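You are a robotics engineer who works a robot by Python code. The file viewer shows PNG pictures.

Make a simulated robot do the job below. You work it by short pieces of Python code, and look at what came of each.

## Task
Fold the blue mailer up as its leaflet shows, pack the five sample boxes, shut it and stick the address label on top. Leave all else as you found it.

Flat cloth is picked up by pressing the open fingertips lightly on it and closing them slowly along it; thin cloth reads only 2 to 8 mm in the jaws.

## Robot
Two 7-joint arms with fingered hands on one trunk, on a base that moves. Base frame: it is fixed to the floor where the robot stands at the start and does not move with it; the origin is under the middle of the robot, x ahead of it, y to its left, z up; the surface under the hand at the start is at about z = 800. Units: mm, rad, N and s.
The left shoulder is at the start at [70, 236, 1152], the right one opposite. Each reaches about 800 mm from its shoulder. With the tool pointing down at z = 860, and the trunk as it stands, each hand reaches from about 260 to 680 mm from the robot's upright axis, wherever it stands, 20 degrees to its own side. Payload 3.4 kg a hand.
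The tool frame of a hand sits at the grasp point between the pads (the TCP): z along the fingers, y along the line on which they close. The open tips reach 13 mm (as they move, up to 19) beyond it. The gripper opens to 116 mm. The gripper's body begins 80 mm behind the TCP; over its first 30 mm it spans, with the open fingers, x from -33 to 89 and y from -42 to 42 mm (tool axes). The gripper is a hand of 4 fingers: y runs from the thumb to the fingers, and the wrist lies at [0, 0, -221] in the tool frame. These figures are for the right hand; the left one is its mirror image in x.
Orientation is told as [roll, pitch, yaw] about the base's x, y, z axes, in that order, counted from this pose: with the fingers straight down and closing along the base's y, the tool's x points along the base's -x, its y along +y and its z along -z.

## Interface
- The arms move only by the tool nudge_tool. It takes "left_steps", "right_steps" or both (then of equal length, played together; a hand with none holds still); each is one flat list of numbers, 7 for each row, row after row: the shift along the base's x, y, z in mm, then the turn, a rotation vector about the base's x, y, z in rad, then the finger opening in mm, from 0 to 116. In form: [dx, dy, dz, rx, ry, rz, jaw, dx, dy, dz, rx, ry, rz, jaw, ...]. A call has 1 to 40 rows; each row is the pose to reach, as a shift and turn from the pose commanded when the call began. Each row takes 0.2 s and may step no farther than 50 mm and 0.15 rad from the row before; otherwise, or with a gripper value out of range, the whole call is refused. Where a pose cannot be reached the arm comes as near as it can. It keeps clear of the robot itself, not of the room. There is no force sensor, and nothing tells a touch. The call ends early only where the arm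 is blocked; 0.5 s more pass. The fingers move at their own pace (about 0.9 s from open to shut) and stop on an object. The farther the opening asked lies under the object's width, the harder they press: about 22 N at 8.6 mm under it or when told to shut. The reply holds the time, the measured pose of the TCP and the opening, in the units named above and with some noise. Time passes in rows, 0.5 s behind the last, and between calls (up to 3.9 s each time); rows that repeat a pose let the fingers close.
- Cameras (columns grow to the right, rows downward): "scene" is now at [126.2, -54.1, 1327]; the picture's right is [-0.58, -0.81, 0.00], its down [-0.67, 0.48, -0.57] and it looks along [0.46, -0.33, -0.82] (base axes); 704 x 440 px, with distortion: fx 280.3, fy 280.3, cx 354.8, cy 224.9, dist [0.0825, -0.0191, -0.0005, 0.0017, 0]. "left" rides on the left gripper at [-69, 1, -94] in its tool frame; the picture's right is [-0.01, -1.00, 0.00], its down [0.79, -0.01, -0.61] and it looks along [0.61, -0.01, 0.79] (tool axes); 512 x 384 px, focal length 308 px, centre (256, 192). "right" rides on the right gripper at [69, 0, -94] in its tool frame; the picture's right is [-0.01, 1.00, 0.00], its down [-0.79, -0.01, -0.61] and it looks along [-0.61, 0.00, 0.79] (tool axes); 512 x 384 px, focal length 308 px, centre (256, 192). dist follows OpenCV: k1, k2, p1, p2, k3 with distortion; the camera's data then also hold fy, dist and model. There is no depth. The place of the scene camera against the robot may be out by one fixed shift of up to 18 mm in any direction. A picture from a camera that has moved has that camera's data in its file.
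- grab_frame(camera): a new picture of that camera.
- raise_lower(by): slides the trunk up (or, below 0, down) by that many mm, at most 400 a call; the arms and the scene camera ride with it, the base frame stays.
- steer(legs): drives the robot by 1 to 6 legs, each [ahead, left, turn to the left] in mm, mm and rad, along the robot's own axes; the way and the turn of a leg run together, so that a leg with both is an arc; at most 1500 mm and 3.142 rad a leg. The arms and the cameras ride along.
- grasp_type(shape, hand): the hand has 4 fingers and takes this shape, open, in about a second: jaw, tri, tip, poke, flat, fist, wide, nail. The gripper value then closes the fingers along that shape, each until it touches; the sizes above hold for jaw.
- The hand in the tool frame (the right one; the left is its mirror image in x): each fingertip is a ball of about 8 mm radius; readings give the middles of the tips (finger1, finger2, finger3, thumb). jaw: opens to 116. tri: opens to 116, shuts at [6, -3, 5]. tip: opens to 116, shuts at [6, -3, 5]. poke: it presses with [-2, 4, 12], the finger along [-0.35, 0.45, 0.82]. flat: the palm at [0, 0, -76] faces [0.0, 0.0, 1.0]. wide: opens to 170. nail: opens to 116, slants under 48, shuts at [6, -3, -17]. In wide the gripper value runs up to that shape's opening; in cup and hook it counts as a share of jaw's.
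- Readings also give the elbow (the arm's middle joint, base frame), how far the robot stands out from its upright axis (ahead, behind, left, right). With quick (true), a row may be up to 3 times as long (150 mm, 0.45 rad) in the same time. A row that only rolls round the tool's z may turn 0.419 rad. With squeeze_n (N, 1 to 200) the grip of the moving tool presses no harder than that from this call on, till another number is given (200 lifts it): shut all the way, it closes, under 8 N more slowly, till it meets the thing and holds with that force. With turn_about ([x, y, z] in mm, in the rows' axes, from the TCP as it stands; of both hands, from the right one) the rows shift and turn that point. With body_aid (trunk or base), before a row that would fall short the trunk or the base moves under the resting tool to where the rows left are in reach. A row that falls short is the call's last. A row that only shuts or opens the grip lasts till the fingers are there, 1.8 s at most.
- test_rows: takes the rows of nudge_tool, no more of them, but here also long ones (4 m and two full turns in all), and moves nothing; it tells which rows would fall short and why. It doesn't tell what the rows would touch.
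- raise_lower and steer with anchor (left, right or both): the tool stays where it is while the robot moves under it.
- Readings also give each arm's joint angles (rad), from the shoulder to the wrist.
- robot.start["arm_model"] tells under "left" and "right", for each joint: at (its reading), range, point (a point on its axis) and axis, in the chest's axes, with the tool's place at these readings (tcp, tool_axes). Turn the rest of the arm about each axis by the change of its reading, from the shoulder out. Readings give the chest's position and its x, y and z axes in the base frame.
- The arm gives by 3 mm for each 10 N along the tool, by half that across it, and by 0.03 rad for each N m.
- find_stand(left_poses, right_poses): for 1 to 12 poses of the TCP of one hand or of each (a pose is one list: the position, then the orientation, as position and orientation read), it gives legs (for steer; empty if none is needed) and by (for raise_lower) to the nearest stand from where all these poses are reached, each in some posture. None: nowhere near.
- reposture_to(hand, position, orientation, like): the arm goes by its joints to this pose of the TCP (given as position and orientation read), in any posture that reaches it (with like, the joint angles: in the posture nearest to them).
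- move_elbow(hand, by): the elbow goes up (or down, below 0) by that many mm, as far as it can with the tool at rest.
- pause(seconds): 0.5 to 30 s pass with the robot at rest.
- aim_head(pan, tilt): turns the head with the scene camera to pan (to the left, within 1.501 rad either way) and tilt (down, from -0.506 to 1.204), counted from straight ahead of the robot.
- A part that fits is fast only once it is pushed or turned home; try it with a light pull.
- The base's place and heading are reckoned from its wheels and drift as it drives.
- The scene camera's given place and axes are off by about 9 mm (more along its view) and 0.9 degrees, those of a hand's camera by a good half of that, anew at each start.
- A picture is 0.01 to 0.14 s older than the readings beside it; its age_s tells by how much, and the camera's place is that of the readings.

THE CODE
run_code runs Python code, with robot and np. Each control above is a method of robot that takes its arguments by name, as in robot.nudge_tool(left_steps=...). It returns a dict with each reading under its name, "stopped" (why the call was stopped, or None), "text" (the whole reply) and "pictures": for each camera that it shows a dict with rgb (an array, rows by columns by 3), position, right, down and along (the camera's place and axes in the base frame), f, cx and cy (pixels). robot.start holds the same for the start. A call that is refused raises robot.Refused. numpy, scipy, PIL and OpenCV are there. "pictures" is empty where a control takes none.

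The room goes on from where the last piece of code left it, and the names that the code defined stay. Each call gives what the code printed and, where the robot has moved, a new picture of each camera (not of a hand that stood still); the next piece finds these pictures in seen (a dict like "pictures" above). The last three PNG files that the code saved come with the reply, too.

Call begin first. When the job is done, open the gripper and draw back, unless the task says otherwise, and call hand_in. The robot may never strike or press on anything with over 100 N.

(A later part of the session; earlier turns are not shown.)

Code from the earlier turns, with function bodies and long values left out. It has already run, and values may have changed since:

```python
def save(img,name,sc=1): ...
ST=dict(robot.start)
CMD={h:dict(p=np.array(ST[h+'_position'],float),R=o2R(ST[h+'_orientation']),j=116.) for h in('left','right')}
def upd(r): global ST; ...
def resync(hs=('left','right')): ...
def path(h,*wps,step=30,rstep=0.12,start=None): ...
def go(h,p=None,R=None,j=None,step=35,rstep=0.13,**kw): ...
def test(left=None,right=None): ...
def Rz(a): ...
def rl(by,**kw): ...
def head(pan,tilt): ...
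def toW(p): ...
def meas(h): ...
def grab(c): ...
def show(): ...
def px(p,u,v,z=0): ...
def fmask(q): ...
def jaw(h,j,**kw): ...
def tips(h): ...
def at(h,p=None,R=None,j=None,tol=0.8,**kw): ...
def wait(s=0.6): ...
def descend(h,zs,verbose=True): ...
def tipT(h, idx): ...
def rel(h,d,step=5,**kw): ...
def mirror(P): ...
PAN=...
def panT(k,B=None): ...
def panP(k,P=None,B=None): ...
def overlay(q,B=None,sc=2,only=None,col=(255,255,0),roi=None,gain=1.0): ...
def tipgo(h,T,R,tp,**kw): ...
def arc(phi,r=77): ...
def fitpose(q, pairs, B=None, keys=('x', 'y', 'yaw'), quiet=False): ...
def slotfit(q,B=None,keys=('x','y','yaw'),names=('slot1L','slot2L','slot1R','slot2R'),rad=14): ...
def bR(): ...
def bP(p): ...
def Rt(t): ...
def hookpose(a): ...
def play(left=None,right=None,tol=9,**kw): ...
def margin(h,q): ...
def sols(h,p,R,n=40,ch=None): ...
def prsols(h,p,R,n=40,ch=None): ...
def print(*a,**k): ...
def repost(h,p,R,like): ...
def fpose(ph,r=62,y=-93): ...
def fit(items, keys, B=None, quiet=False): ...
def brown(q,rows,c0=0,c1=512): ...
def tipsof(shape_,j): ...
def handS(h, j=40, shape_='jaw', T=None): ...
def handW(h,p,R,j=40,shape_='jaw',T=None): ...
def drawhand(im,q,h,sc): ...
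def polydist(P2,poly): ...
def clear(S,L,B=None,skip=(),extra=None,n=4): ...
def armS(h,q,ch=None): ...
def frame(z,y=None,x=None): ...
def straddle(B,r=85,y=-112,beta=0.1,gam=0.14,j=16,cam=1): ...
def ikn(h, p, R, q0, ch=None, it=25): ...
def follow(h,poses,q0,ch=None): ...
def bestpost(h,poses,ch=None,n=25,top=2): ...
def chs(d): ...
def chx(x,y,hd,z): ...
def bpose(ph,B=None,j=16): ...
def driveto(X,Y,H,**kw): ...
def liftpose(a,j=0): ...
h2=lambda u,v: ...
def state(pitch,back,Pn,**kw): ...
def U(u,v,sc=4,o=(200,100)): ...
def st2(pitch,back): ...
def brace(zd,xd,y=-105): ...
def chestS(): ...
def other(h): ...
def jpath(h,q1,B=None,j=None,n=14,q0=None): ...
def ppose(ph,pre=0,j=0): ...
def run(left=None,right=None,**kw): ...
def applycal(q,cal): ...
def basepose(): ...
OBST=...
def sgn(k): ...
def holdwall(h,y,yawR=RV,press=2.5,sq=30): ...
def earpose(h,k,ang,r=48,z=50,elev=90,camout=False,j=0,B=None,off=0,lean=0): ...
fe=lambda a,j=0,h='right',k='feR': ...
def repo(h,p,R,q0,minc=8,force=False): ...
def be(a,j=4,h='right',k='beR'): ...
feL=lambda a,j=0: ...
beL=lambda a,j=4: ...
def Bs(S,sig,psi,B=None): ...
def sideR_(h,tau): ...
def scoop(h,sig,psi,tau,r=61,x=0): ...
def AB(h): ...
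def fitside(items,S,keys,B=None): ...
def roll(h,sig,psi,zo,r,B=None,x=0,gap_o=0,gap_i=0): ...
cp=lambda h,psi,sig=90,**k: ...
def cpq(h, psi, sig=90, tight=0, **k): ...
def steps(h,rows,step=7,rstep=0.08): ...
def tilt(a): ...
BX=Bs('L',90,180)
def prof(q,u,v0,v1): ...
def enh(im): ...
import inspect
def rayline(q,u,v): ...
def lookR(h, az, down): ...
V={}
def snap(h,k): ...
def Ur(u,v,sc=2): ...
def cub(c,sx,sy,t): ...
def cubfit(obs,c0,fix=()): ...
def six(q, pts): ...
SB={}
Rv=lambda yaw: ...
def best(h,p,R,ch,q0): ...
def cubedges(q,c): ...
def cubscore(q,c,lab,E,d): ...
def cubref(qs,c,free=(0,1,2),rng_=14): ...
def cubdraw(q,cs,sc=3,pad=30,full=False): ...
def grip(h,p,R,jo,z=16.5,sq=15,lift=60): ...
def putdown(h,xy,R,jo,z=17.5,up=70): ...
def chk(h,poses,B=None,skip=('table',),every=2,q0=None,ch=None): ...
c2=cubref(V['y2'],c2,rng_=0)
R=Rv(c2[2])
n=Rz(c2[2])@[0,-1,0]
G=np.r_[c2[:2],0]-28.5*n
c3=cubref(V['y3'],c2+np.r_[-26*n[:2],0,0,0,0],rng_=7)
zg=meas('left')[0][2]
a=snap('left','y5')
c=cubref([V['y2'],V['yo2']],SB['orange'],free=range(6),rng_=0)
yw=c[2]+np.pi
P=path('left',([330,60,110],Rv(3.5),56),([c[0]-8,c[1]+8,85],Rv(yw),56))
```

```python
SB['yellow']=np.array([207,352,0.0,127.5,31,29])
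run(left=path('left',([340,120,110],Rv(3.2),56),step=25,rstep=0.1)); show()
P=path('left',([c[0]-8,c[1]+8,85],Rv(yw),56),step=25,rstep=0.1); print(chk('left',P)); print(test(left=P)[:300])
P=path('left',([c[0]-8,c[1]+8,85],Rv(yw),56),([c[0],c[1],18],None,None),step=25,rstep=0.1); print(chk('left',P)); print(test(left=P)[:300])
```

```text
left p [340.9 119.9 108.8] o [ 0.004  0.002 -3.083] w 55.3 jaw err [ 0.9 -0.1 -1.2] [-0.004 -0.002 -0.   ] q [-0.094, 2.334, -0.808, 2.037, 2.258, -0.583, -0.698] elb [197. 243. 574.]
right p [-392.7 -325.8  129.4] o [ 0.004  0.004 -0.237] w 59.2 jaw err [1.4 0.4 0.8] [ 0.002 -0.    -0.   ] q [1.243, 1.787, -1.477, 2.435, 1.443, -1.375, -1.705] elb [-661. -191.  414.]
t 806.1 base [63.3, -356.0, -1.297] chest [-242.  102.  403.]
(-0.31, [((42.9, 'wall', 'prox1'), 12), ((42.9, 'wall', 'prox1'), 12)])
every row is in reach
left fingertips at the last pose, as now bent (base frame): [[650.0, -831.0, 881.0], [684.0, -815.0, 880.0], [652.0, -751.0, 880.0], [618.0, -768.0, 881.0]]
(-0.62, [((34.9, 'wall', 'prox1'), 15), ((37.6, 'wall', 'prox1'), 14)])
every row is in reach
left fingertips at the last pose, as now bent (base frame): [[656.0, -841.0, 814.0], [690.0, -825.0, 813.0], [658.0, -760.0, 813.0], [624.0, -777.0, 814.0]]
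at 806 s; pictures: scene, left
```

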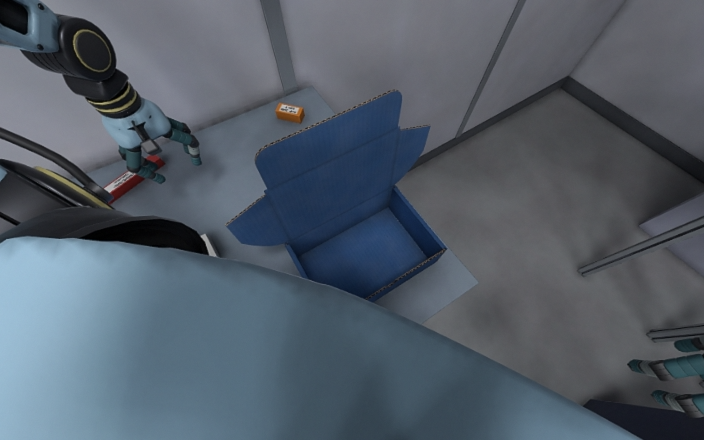

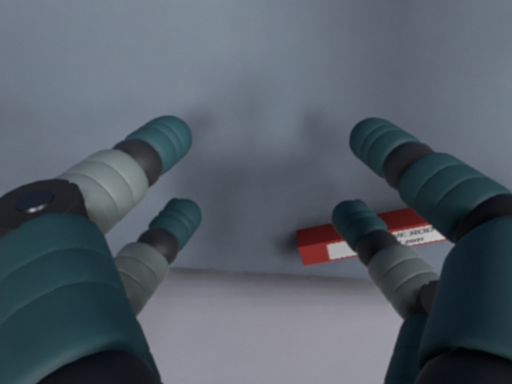

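```python
n=Rz(c[2])@[0,-1,0]; print(n); G=np.r_[c[:2],0]-27*n
P=path('left',(G+[0,0,85],Rv(yw),100),step=25,rstep=0.1); print(chk('left',P)); run(left=P); show()
a=snap('left','o1'); c2=cubref(V['o1'],c,rng_=4); print(c2.round(2)); save(cubdraw(V['o1'],[c2],2,full=True),'a.png')
G=np.r_[c2[:2],0]-27*n; print(chk('left',path('left',(G+[0,0,17],None,None),step=10)))
```

```text
[ 0.662 -0.749  0.   ]
(-0.19, [((49.7, 'wall', 'prox1'), 11), ((58.7, 'wall', 'prox1'), 10)])
left hand would fall short: row 12, 13 (row 12: joint 1, 2 at its end (1 is at the shoulder); short by 12.0 mm and 0.017 rad; another posture of the arm reaches the last pose; with body_aid the robot looks for a place from which the rows are in reach)
left fingertips at the last pose, as now bent (base frame): [[644.0, -817.0, 881.0], [678.0, -801.0, 880.0], [646.0, -736.0, 880.0], [612.0, -753.0,
Traceback (most recent call last):
  File "code127", line 2, in <module>
    P=path('left',(G+[0,0,85],Rv(yw),100),step=25,rstep=0.1); print(chk('left',P)); run(left=P); show()
                                                                                    ~~~^^^^^^^^
  File "code65", line 6, in run
    if not t.startswith('every'): print(t[:400]); raise RuntimeError('not in reach')
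                                                  ^^^^^^^^^^^^^^^^^^^^^^^^^^^^^^^^^^
RuntimeError: not in reach
at 806 s; pictures: scene
```

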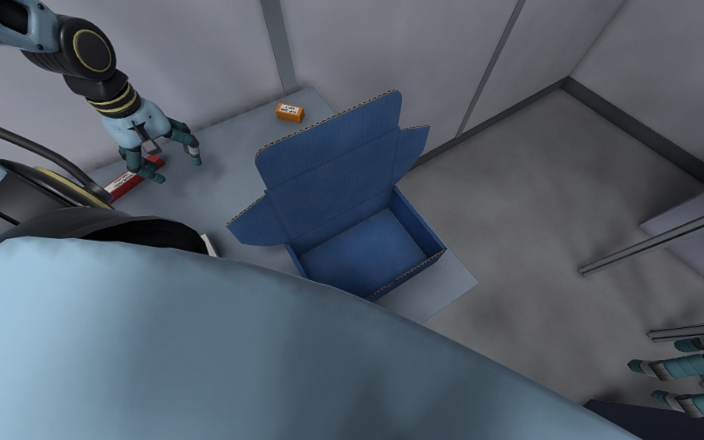

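```python
def elbow(h,by):
    r=upd(robot.move_elbow(hand=h,by=by)); resync([h]); print(r['stopped'],np.round(ST[h+'_joint angles'],2),toW(ST[h+'_elbow']).round())
elbow('left',-140)
G=np.r_[c[:2],0]-27*n
P=path('left',(G+[0,0,85],Rv(yw),100),step=25,rstep=0.1); print(chk('left',P)); run(left=P); show()
a=snap('left','o1'); c2=cubref(V['o1'],c,rng_=4); print(c2.round(2)); save(cubdraw(V['o1'],[c2],2,full=True),'a.png')
G=np.r_[c2[:2],0]-27*n; print(chk('left',path('left',(G+[0,0,17],None,None),step=10)))
```

```text
None [ 1.17  1.98 -1.52  2.03  1.57 -1.21 -0.42] [182. 360. 437.]
(0.53, [((49.7, 'wall', 'prox1'), 11), ((58.6, 'wall', 'prox1'), 10)])
left p [ 423.3 -151.5   85.3] o [-0.005 -0.006 -2.41 ] w 100.1 jaw err [-1.4  0.5  0.3] [-0.     0.008  0.008] q [1.278, 0.897, -1.388, 0.958, 1.457, -1.429, 0.248] elb [260. 104. 355.]
right p [-393.1 -325.7  129.5] o [ 0.002  0.004 -0.237] w 59.2 jaw err [1.  0.5 0.9] [0. 0. 0.] q [1.236, 1.791, -1.484, 2.438, 1.433, -1.365, -1.703] elb [-659. -193.  420.]
t 811.1 base [63.3, -356.0, -1.297] chest [-241.  101.  406.]
[ 441.93 -170.35    0.72   68.44   32.71   24.02]
(0.6, [((49.8, 'wall', 'prox1'), 0), ((50.0, 'wall', 'prox1'), 2)])
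at 812 s; pictures: scene, left, a.png
```

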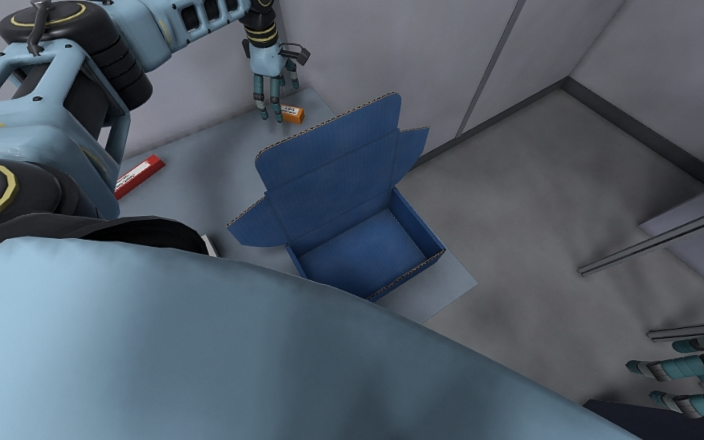

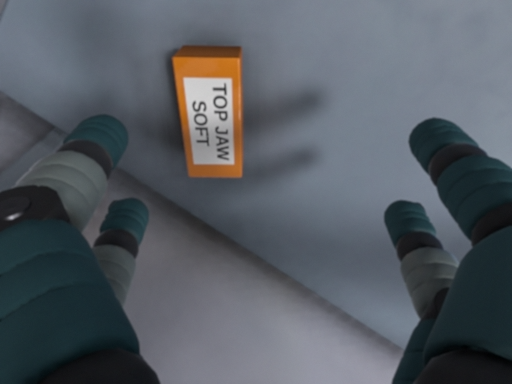

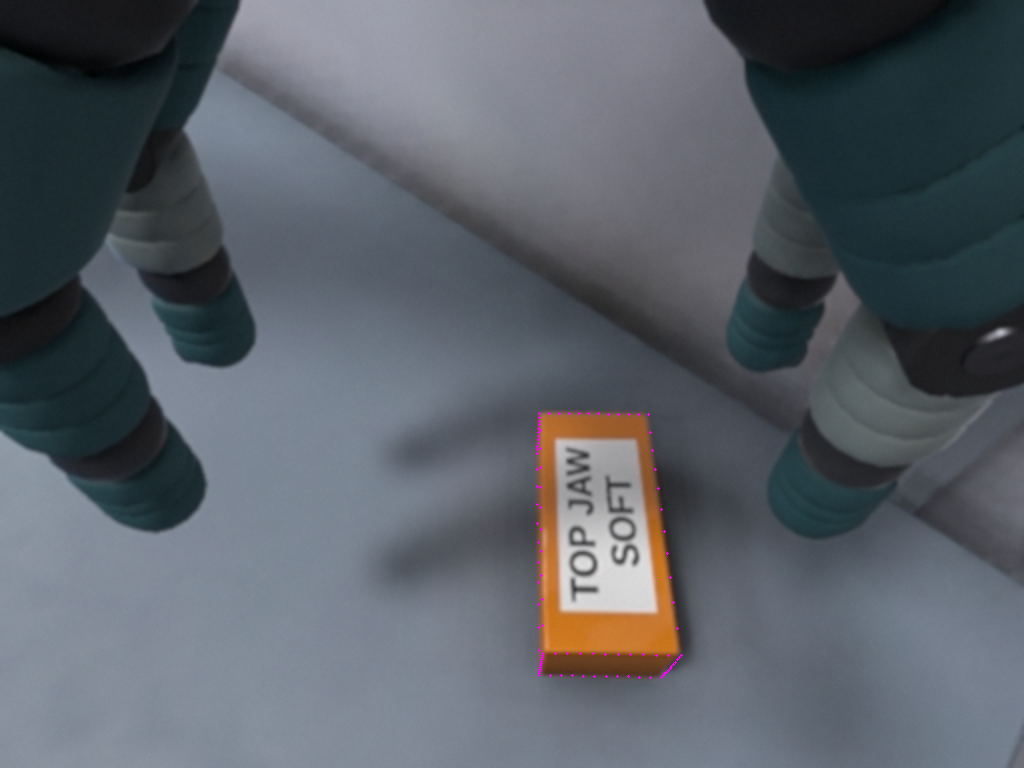

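```python
SB['orange']=c2; G=np.r_[c2[:2],0]-25*n; R=Rv(yw)
at('left',G+[0,0,45],R,100,step=20); go('left',CMD['left']['p']+[0,0,-27],step=10); print(meas('left')[0].round(1))
rel('left',-33*n,step=6); rel('left',33*n+[0,0,1],step=13)
go('left',j=55); jaw('left',0,squeeze_n=18); wait(0.5); print(ST['left_width'],meas('left')[0].round(1)); zg=meas('left')[0][2]
rel('left',[0,0,16],step=8); rel('left',[-20,20,44],step=20)
a=snap('left','o2'); save(a,'a.png',1)
assert 26<ST['left_width']<36
run(left=path('left',([340,120,60],Rv(3.4),None),step=25,rstep=0.1)); rl(100)
run(left=path('left',([235,268,70],Rv(np.pi),None),step=25,rstep=0.1))
putdown('left',(235,268),Rv(np.pi),50,z=zg+0.5,up=110); show()
SB['orange'][:3]=[235,268,0]
```

```text
[ 424.8 -152.6   17. ]
27.6 [ 424.5 -151.7   17.5]
set [233.6 268.2  19.2]
left p [233.3 267.7 128.1] o [-0.004  0.     3.141] w 50.0 jaw err [-1.7 -0.3 -0.6] [ 0.004 -0.    -0.001] q [0.803, 2.327, -1.874, 2.267, 1.415, -0.571, -0.597] elb [123. 381. 606.]
right p [-393.4 -326.7  228.6] o [ 0.002  0.004 -0.237] w 59.2 jaw err [0.1 0.9 0.1] [-0.002  0.     0.   ] q [1.204, 1.792, -1.426, 2.44, 1.459, -1.377, -1.705] elb [-659. -192.  513.]
t 838.4 base [63.3, -356.0, -1.297] chest [-242.  103.  498.]
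at 838 s; pictures: scene, right, left, a.png
```

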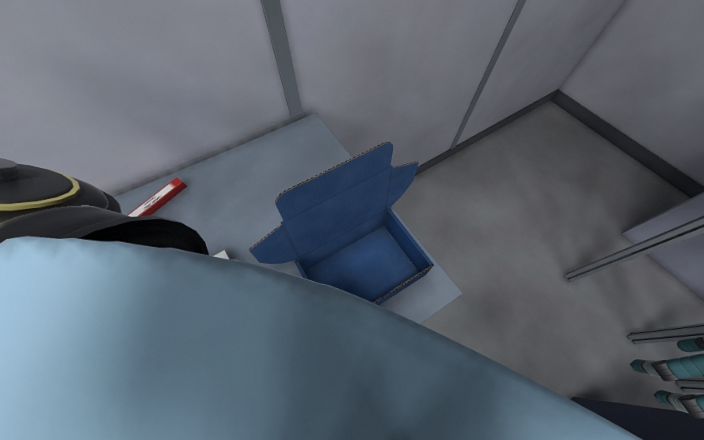

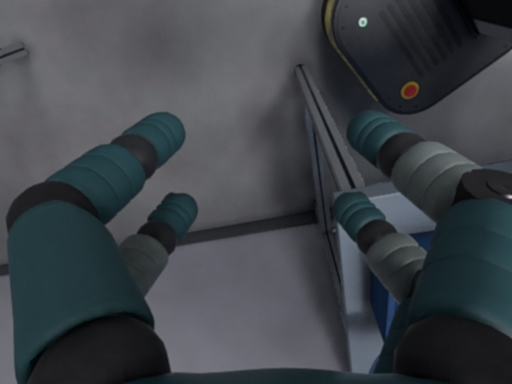

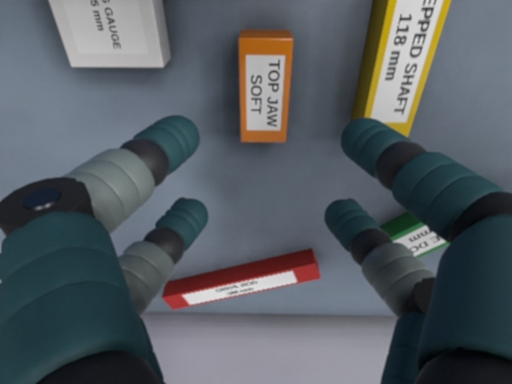

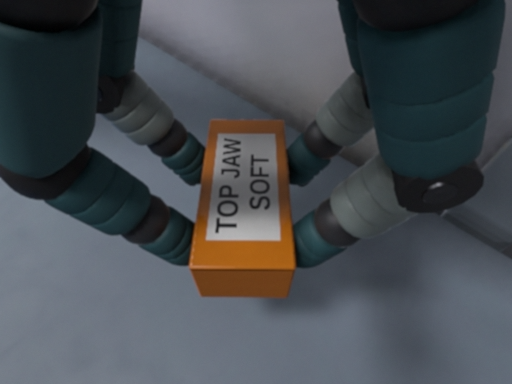

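```python
P=path('left',([310,400,190],Rv(4.4),116),step=25,rstep=0.1); print(chk('left',P)); run(left=P); show()
a=snap('left','g1'); save(a,'a.png',2)
c=cubref(V['g1'],SB['green']+[3,-15,0,0,0,0]); print(c.round(2)); save(cubdraw(V['g1'],[c],3),'b.png')
```

```text
(0.16, [((148.6, 'leaflet', 'prox2'), 12), ((148.6, 'leaflet', 'prox2'), 12)])
left p [309.7 399.  188.6] o [-0.003 -0.004 -1.882] w 115.4 jaw err [-0.3 -1.  -1.4] [-0.003  0.004  0.001] q [0.894, 2.459, -1.864, 1.808, 2.056, -0.798, -0.213] elb [ 85. 398. 614.]
right p [-393.5 -326.4  228.8] o [ 0.002  0.004 -0.237] w 59.2 jaw err [0.  1.1 0.3] [-0.002  0.     0.   ] q [1.204, 1.792, -1.428, 2.438, 1.457, -1.375, -1.705] elb [-661. -192.  515.]
t 841.6 base [63.3, -356.0, -1.297] chest [-242.  103.  498.]
[367.49 429.81   2.3  109.31  41.69  17.3 ]
at 842 s; pictures: scene, left, a.png, b.png
```

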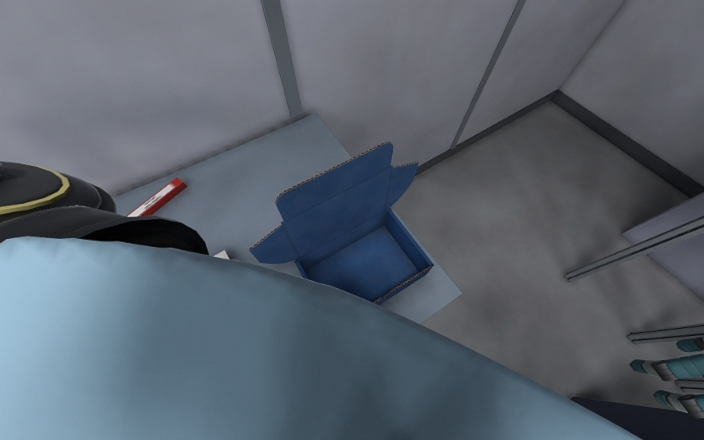

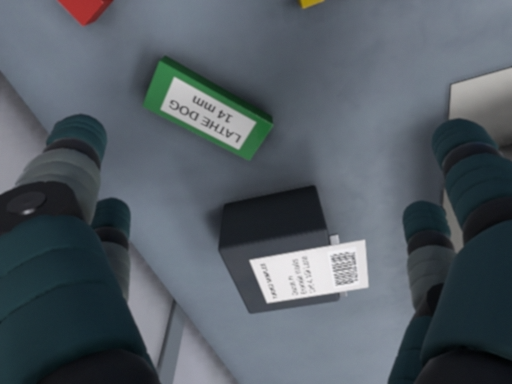

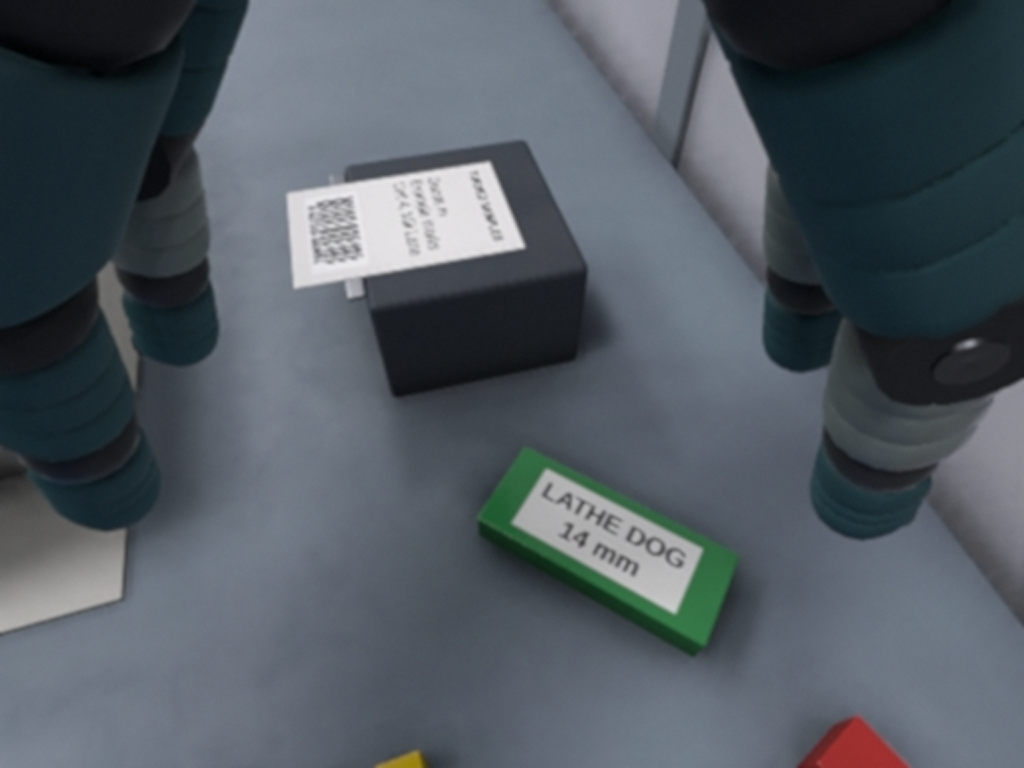

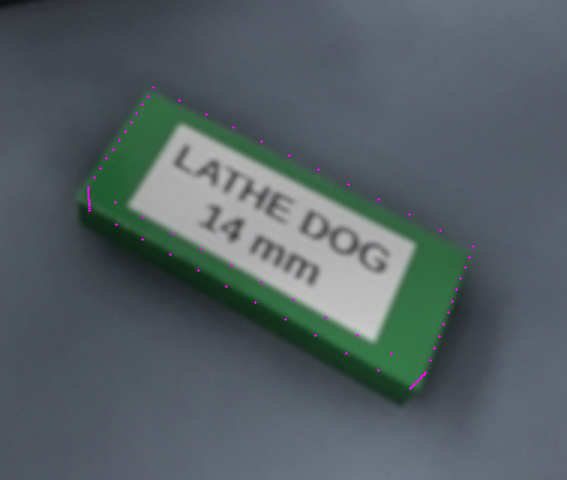

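```python
q=V['g1']
c,e=cubfit(six(q,[(526,446),(740,556),(703,646),(476,520),(480,535),(695,657)]),SB['green']); print(c.round(2),e); SB['green']=c
d,e=cubfit(six(q,[(344,166),(526,140),(588,268),(369,311),(394,398),(577,358)]),[340,600,np.pi,100,100,70]); print(d.round(2),e); DSP=d
lab=[px(q,*Ur(u,v),d[5]+1) for u,v in[(286,193),(490,161),(526,248),(295,289)]]; print(np.round(lab,1), np.linalg.norm(lab[0]-lab[1]),np.linalg.norm(lab[1]-lab[2]))
print('leaflet base',px(q,*Ur(123,598),0).round())
OBST['disp']=(np.eye(3),np.array([0,0,d[5]]),[tuple(cub(d,a,b,0)[:2]) for a,b in[(-1,-1),(1.8,-1),(1.8,1),(-1,1)]])
for yw in(c[2],c[2]+np.pi):
    P=path('left',([c[0],c[1],90],Rv(yw),62),([c[0],c[1],16],None,None),step=25,rstep=0.1); print(chk('left',P)); print(test(left=P)[:200])
```

```text
[364.55 427.03   2.3  109.56  45.09  17.18] 0.6840059319853253
[344.58 602.47   3.09 109.33 118.35  71.2 ] 0.5814431972976308
[[258.2 647.8  72.2]
 [374.9 642.5  72.2]
 [370.9 563.8  72.2]
 [255.3 569.7  72.2]] 116.87654053543727 78.7682589427384
leaflet base [148. 473.   0.]
(-0.22, [((52.4, 'disp', 'prox3'), 24), ((52.4, 'disp', 'prox3'), 24)])
every row is in reach
left fingertips at the last pose, as now bent (base frame): [[669.0, -217.0, 810.0], [686.0, -251.0, 810.0], [804.0, -191.0, 810.0], [787.0, -158.0, 811.0]]
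(-0.15, [((52.4, 'disp', 'prox1'), 13), ((52.9, 'disp', 'prox1'), 12)])
every row is in reach
left fingertips at the last pose, as now bent (base frame): [[804.0, -191.0, 810.0], [787.0, -158.0, 810.0], [669.0, -217.0, 810.0], [686.0, -250.0, 811.0]]
at 842 s; pictures: scene
```

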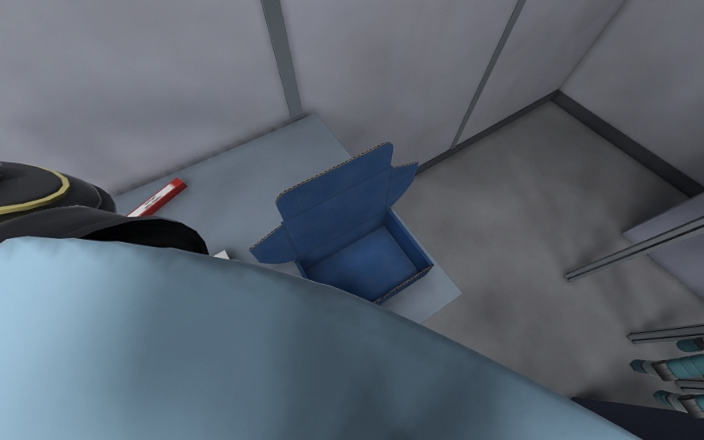

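```python
elbow('left',-90)
yw=c[2]+np.pi
P=path('left',([c[0],c[1],90],Rv(yw),66),step=25,rstep=0.1); print(chk('left',P)); run(left=P)
a=snap('left','g2'); c2=cubref(V['g2'],c,rng_=0); print(c2.round(2)); save(cubdraw(V['g2'],[c2],2,full=True),'a.png'); show()
```

```text
None [ 1.24  2.55 -1.86  1.81  1.76 -1.05 -0.11] [ 45. 429. 558.]
(0.06, [((64.5, 'disp', 'tip1'), 10), ((64.5, 'disp', 'tip1'), 10)])
[364.47 428.28   2.3  109.56  45.09  17.18]
left p [364.5 427.9  90.9] o [ 0.004  0.005 -0.837] w 65.6 jaw err [-0.1  0.8  0.9] [0.006 0.    0.005] q [1.372, 2.171, -2.213, 1.333, 1.948, -0.836, 0.745] elb [131. 402. 508.]
right p [-393.2 -326.3  228.8] o [ 0.002  0.004 -0.237] w 59.2 jaw err [0.3 1.2 0.3] [-0.002  0.     0.   ] q [1.204, 1.792, -1.428, 2.438, 1.457, -1.375, -1.705] elb [-661. -192.  511.]
t 846.4 base [63.3, -356.0, -1.297] chest [-241.  103.  499.]
at 846 s; pictures: scene, left, a.png
```

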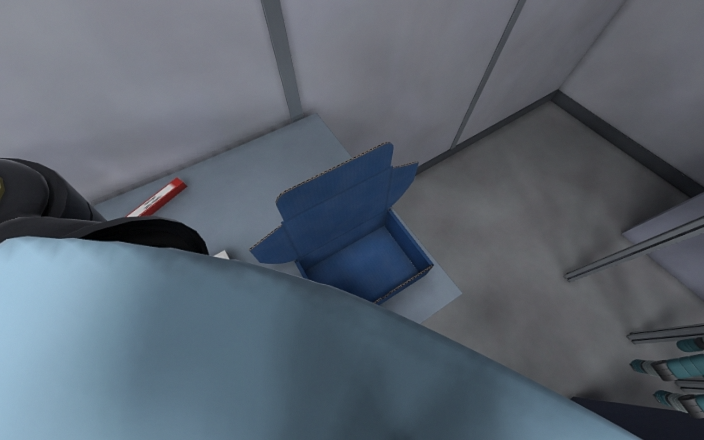

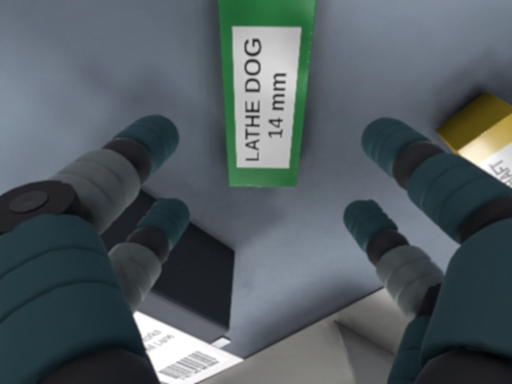

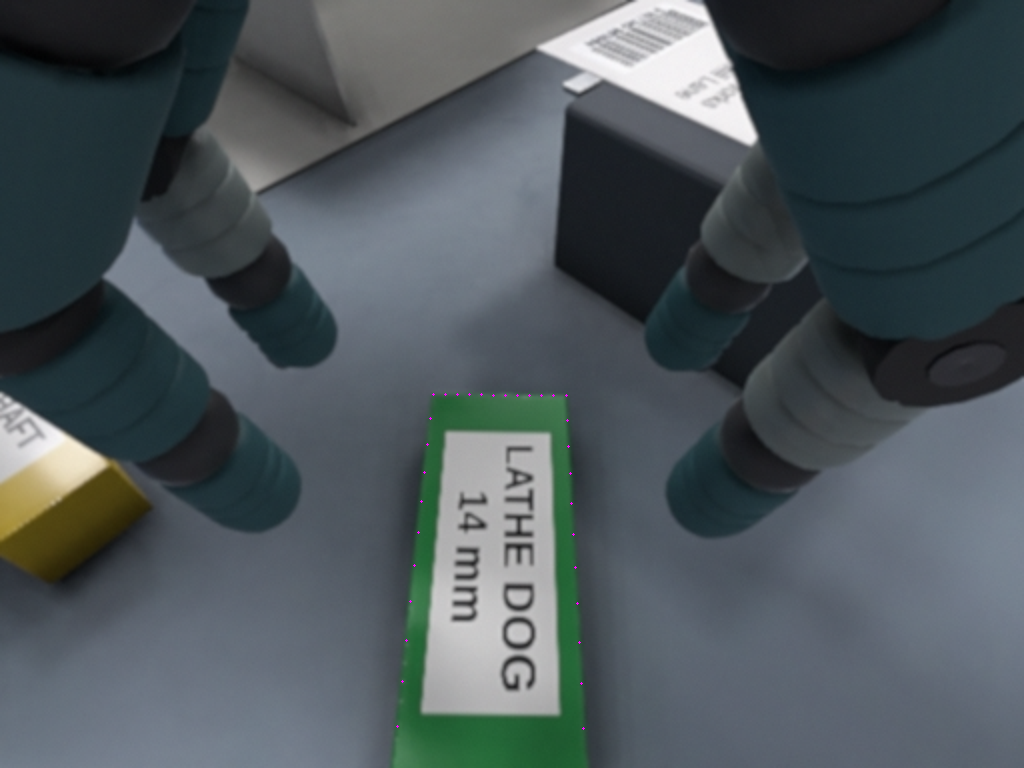

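```python
grip('left',c2,Rv(yw),62,z=15,sq=15,lift=70); assert 36<ST['left_width']<48
a=snap('left','g3'); save(a,'b.png',1)
P=path('left',([350,250,85],Rv(4.3),None),([245,70,70],Rv(np.pi),None),step=25,rstep=0.1); print(chk('left',P)); run(left=P)
putdown('left',(245,70),Rv(np.pi),60,z=16,up=100); show(); SB['green']=np.r_[245,70,0,c2[3:]]
a=snap('left','g4'); save(a,'a.png',1)
```

```text
down [366.1 427.3  14.8]
width 39.5 [[399.8, 431.7, 9.8], [374.4, 460.3, 9.7], [333.7, 423.0, 9.6], [358.2, 395.7, 10.5]]
(0.33, [((64.3, 'wingL', 'cam'), 23), ((73.3, 'wingL', 'cam'), 22)])
set [246.   70.   13.7]
left p [246.1  70.2 116.8] o [ 0.004  0.003 -3.139] w 60.7 jaw err [1.1 0.2 1.9] [-0.004 -0.003  0.002] q [1.344, 1.798, -1.939, 2.236, 1.216, -1.08, -0.016] elb [212. 334. 489.]
right p [-393.8 -325.9  229.8] o [ 0.004  0.004 -0.237] w 59.2 jaw err [-0.3  1.7  1.3] [0. 0. 0.] q [1.218, 1.799, -1.41, 2.443, 1.482, -1.396, -1.709] elb [-659. -193.  506.]
t 865.0 base [63.3, -356.0, -1.297] chest [-242.  102.  491.]
at 865 s; pictures: scene, left, b.png, a.png
```

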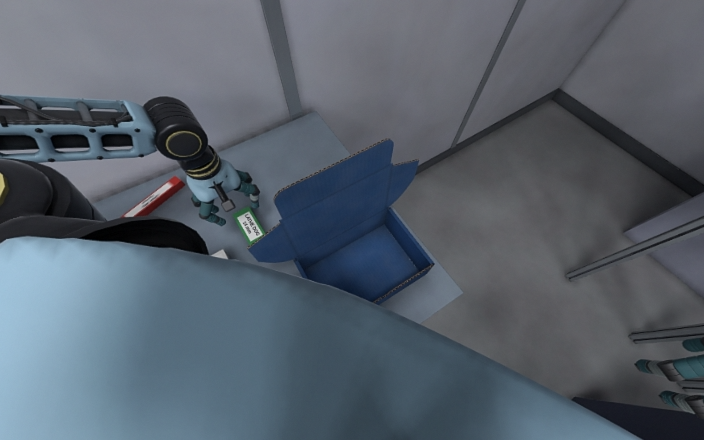

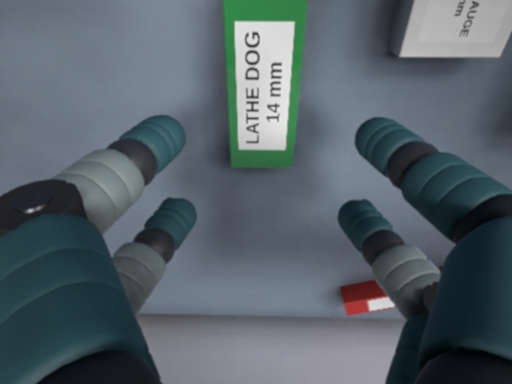

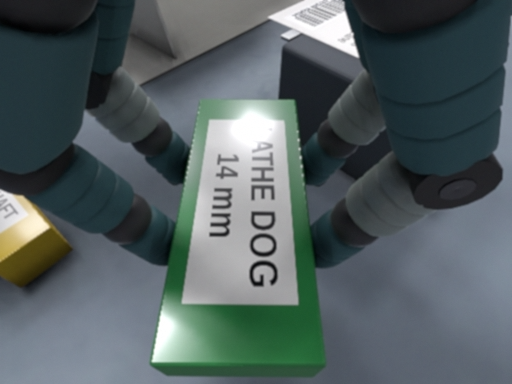

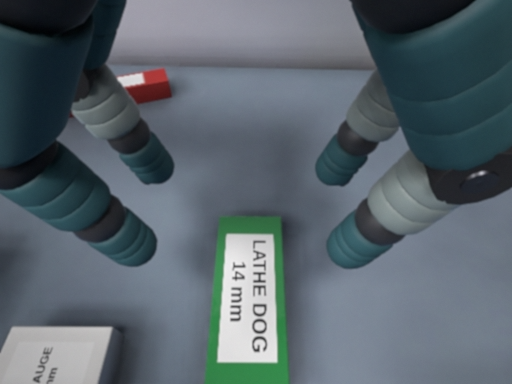

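```python
P=path('left',([370,245,160],Rv(np.pi),116),step=25,rstep=0.1); print(chk('left',P)); run(left=P)
a=snap('left','r1'); save(a,'a.png',2); show()
```

```text
(0.3, [((77.4, 'wingL', 'cam'), 0), ((112.0, 'wingL', 'cam'), 2)])
left p [371.  242.1 160.4] o [ 0.002  0.003 -3.141] w 116.0 jaw err [ 1.  -2.9  0.4] [-0.002 -0.003  0.   ] q [1.367, 2.166, -1.812, 1.836, 1.576, -1.141, -0.88] elb [141. 398. 510.]
right p [-393.1 -326.7  228.8] o [ 0.002  0.004 -0.237] w 59.2 jaw err [0.4 0.8 0.3] [-0.002  0.     0.   ] q [1.197, 1.803, -1.381, 2.445, 1.492, -1.398, -1.71] elb [-662. -190.  506.]
t 868.3 base [63.3, -356.0, -1.297] chest [-242.  102.  489.]
at 868 s; pictures: scene, left, a.png
```

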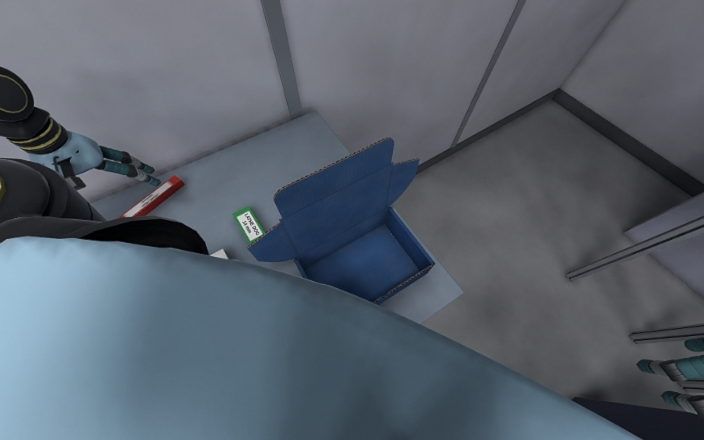

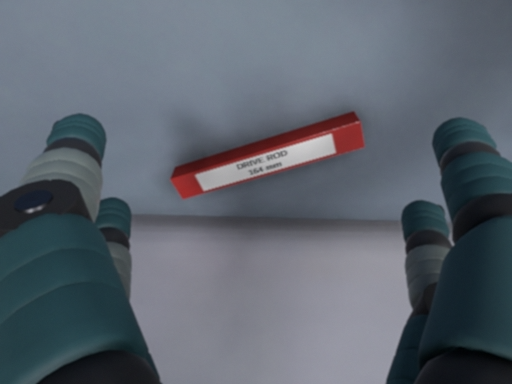

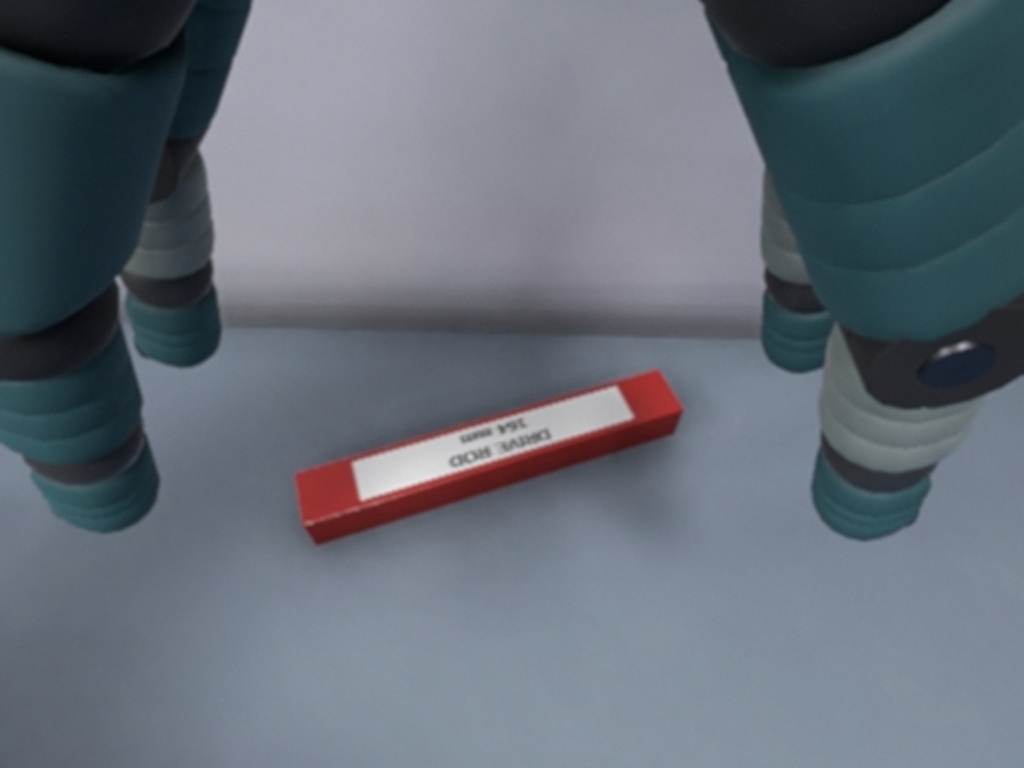

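```python
c,e=cubfit(six(V['r1'],[(295,473),(659,369),(684,409),(302,523),(317,546),(674,433)]),SB['red']); print(c.round(2),e); SB['red']=c
yw=c[2]
P=path('left',([c[0],c[1],85],Rv(yw),46),step=25,rstep=0.1); print(chk('left',P)); run(left=P)
a=snap('left','r2'); save(cubdraw(V['r2'],[c],2,full=True),'a.png'); show()
```

```text
[445.84 245.43   1.91 173.12  24.44  21.94] 0.4653038849046425
(0.43, [((26.0, 'wall', 'prox2'), 12), ((26.0, 'wall', 'prox2'), 12)])
left p [448.3 244.1  85.3] o [-0.     0.003  1.922] w 45.7 jaw err [ 2.5 -1.4  0.3] [-0.003 -0.001  0.008] q [1.407, 1.791, -2.073, 1.311, 1.812, -0.942, -2.321] elb [210. 332. 482.]
right p [-392.7 -326.9  228.7] o [ 0.002  0.004 -0.237] w 59.2 jaw err [0.8 0.6 0.2] [-0.002  0.     0.   ] q [1.185, 1.803, -1.367, 2.445, 1.496, -1.398, -1.71] elb [-662. -190.  506.]
t 871.9 base [63.3, -356.0, -1.297] chest [-241.  102.  488.]
at 872 s; pictures: scene, left, a.png
```

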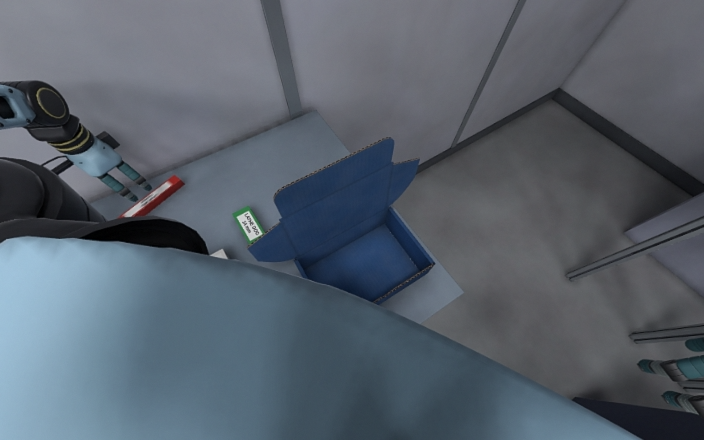

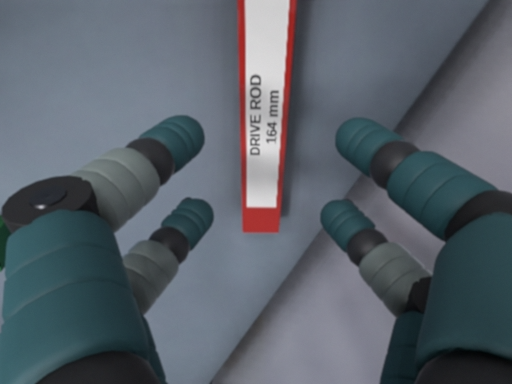

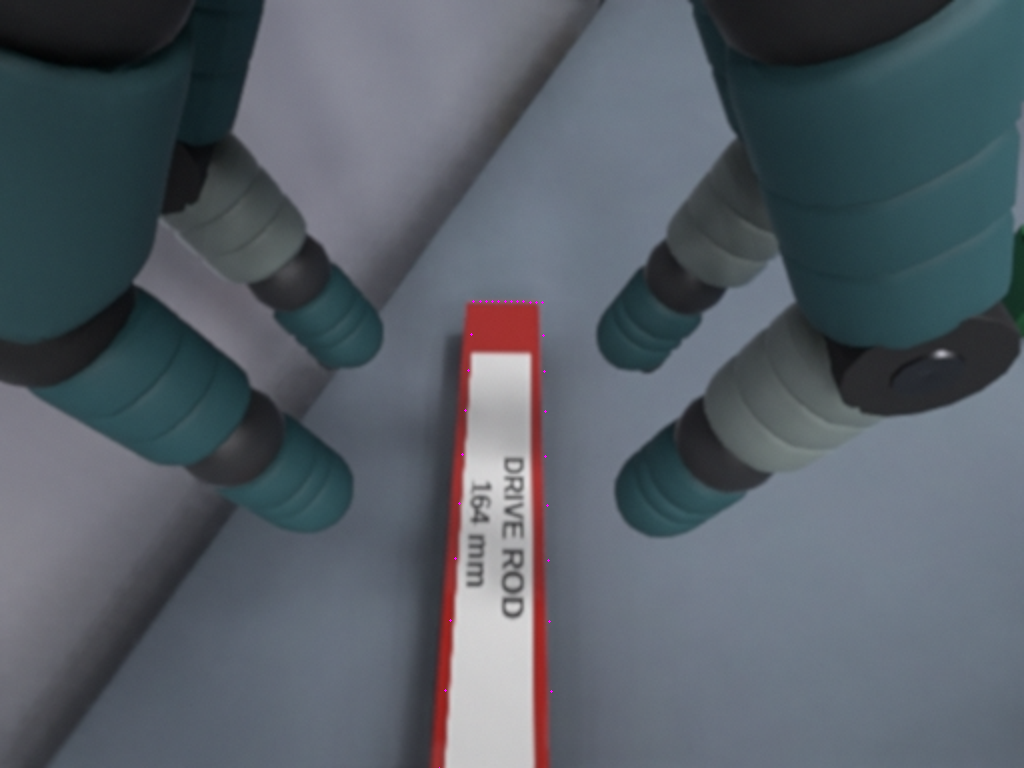

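```python
grip('left',c[:2]+[1.5,0.5],Rv(yw),44,z=16.5,sq=18,lift=70); assert 16<ST['left_width']<28
a=snap('left','r3'); save(a,'b.png',1)
P=path('left',([330,100,200],Rv(1.5),None),([240,-60,300],Rv(0.9),None),step=25,rstep=0.1); print(chk('left',P)); run(left=P)
rl(90); show()
```

```text
down [447.  245.5  16.6]
width 23.1 [[423.5, 258.7, 11.4], [436.1, 222.4, 11.7], [470.7, 234.8, 11.8], [457.6, 269.3, 11.0]]
(0.33, [((50.6, 'wall', 'prox2'), 0), ((77.5, 'wall', 'prox2'), 2)])
left p [239.8 -63.9 388.1] o [0.003 0.007 0.907] w 23.0 jaw err [0. 0. 0.] [0. 0. 0.] q [1.517, 1.433, -1.401, 2.124, 1.63, -1.667, -2.077] elb [262. 246. 577.]
right p [-393.8 -327.   317.2] o [ 0.004  0.004 -0.237] w 59.2 jaw err [0. 0. 0.] [0. 0. 0.] q [1.176, 1.806, -1.36, 2.447, 1.496, -1.396, -1.71] elb [-663. -191.  595.]
t 884.9 base [63.3, -356.0, -1.297] chest [-241.  101.  576.]
at 885 s; pictures: scene, right, left, b.png
```

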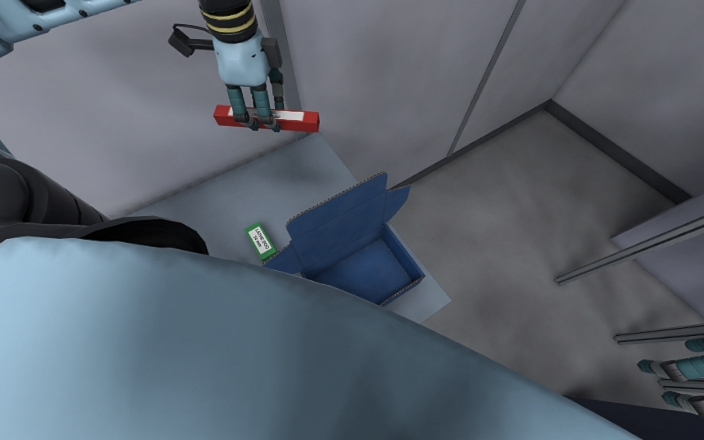

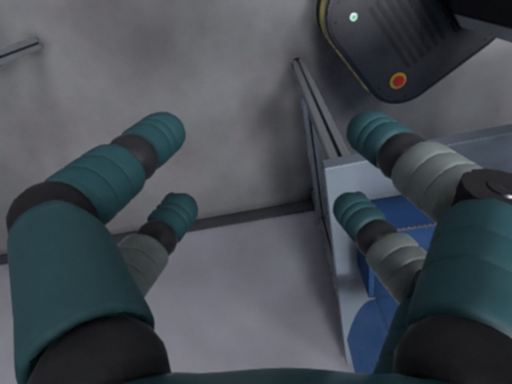

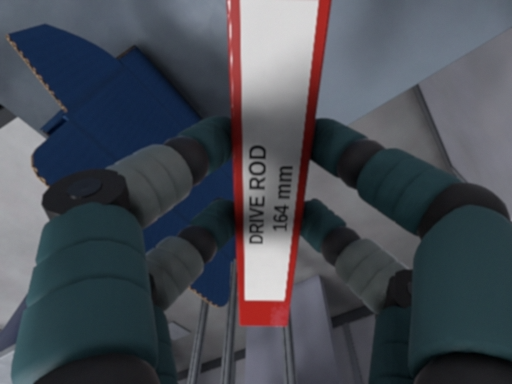

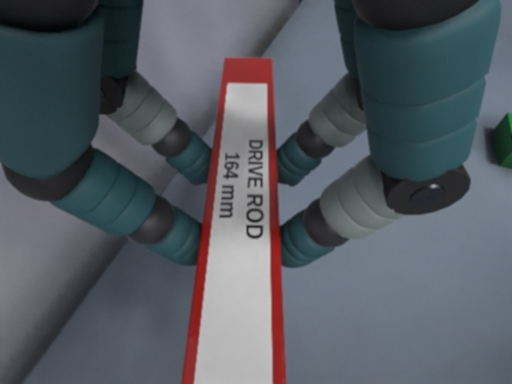

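```python
driveto(-390,90,-0.15)
driveto(-335,50,-0.15)
head(0.0,1.05); s=grab('scene'); save(overlay(s,BX,2),'s.png'); show()
```

```text
base [-385.255   88.387   -0.125]
base [-335.712   44.767   -0.153]
left p [100.7 317.7 389.9] o [0.001 0.007 1.791] w 23.0 jaw err [-0.4  0.4  0.1] [-0.002 -0.     0.   ] q [1.518, 1.431, -1.4, 2.128, 1.627, -1.67, -2.073] elb [-125.  526.  577.]
right p [ -96.  -338.2  318.9] o [0.004 0.005 0.647] w 59.2 jaw err [-0.4  0.4  0.2] [0. 0. 0.] q [1.178, 1.806, -1.36, 2.447, 1.497, -1.396, -1.71] elb [-372. -457.  599.]
t 892.3 base [-38.9, -390.9, -0.416] chest [-331.   50.  577.]
at 892 s; pictures: scene, right, left, s.png
```

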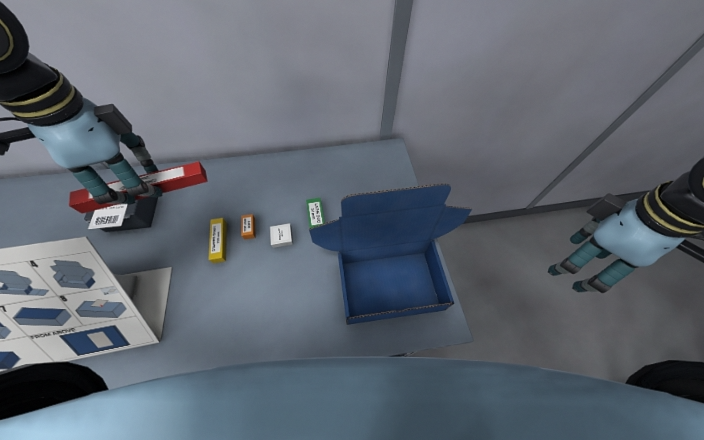

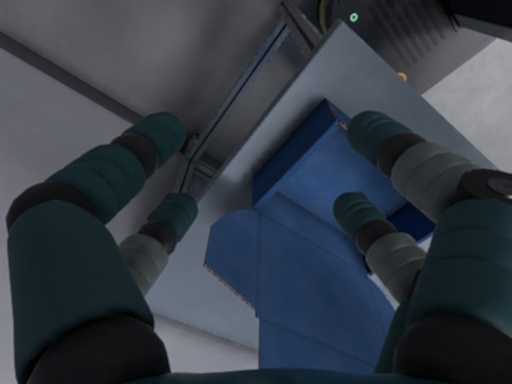

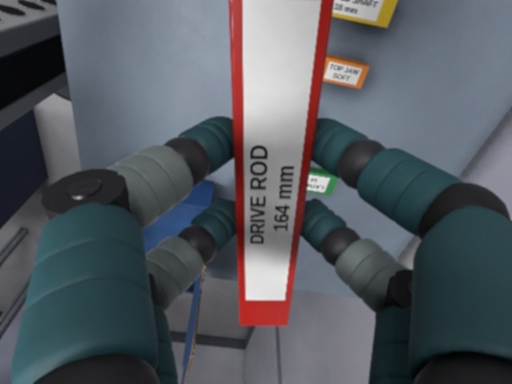

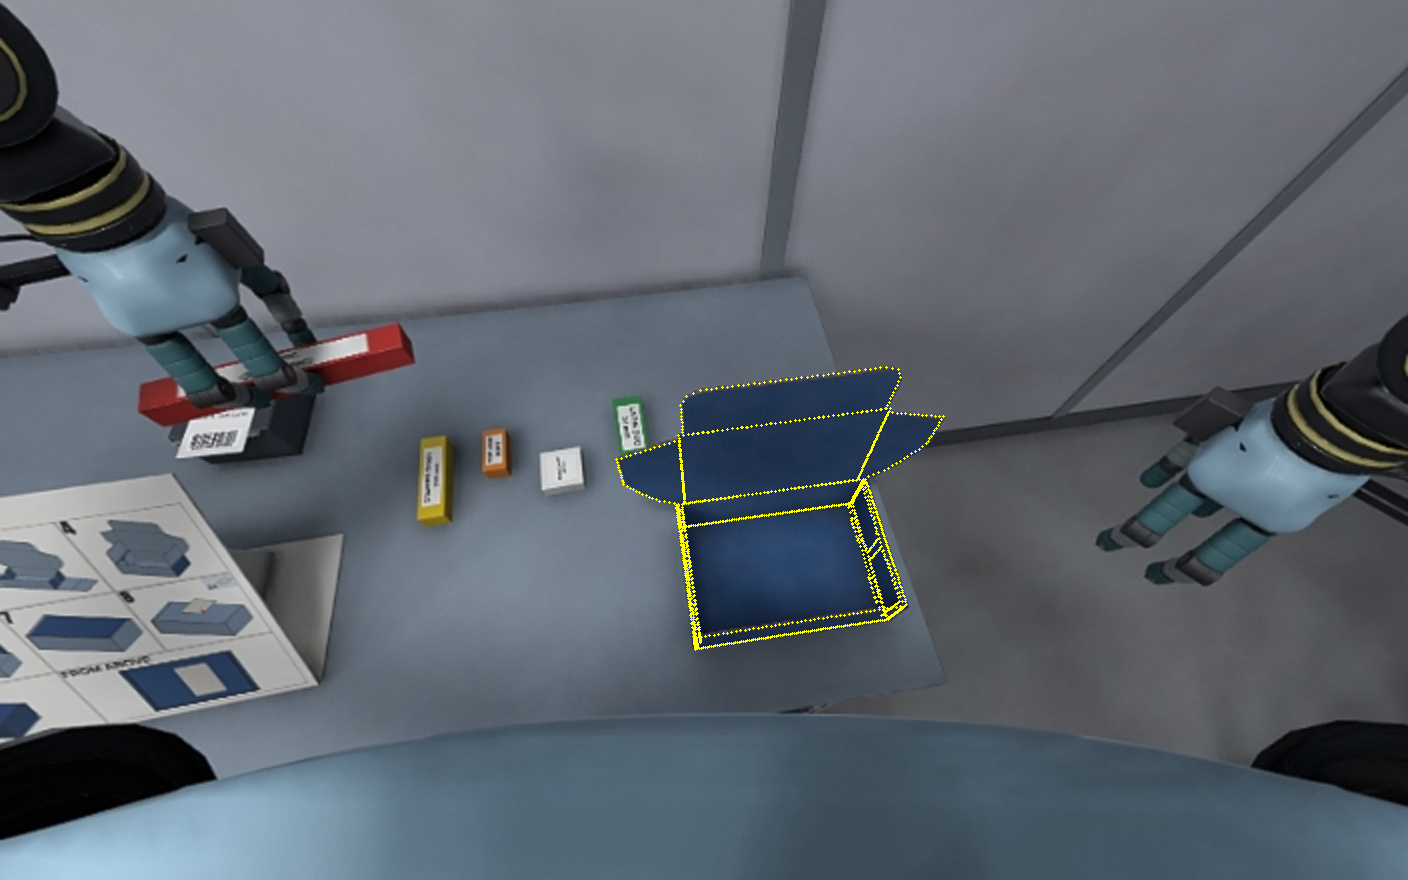

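```python
P=path('left',([20,200,330],Rv(np.pi/2),None),step=25); print(chk('left',P)); run(left=P)
rl(-110)
P=path('right',([-70,-92,170],Rv(0),116)); print(chk('right',P)); run(right=P); show()
a=snap('right','m1'); save(overlay(V['m1'],BX,2),'a.png')
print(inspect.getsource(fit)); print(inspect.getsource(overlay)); print(PAN)
```

```text
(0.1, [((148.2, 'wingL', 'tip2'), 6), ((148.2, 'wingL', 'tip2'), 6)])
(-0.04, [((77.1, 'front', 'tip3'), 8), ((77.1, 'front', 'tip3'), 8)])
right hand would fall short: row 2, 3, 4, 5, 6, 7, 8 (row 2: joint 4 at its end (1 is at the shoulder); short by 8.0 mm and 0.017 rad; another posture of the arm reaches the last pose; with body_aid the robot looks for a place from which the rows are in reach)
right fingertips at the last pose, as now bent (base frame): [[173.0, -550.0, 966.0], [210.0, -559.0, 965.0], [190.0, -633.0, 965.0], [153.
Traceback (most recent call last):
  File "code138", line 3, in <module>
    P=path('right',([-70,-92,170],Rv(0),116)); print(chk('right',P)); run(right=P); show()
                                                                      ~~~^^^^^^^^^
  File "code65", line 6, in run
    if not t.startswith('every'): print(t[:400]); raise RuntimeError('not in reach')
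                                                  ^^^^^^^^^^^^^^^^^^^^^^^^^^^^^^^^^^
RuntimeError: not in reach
at 896 s; pictures: scene, right, left
```

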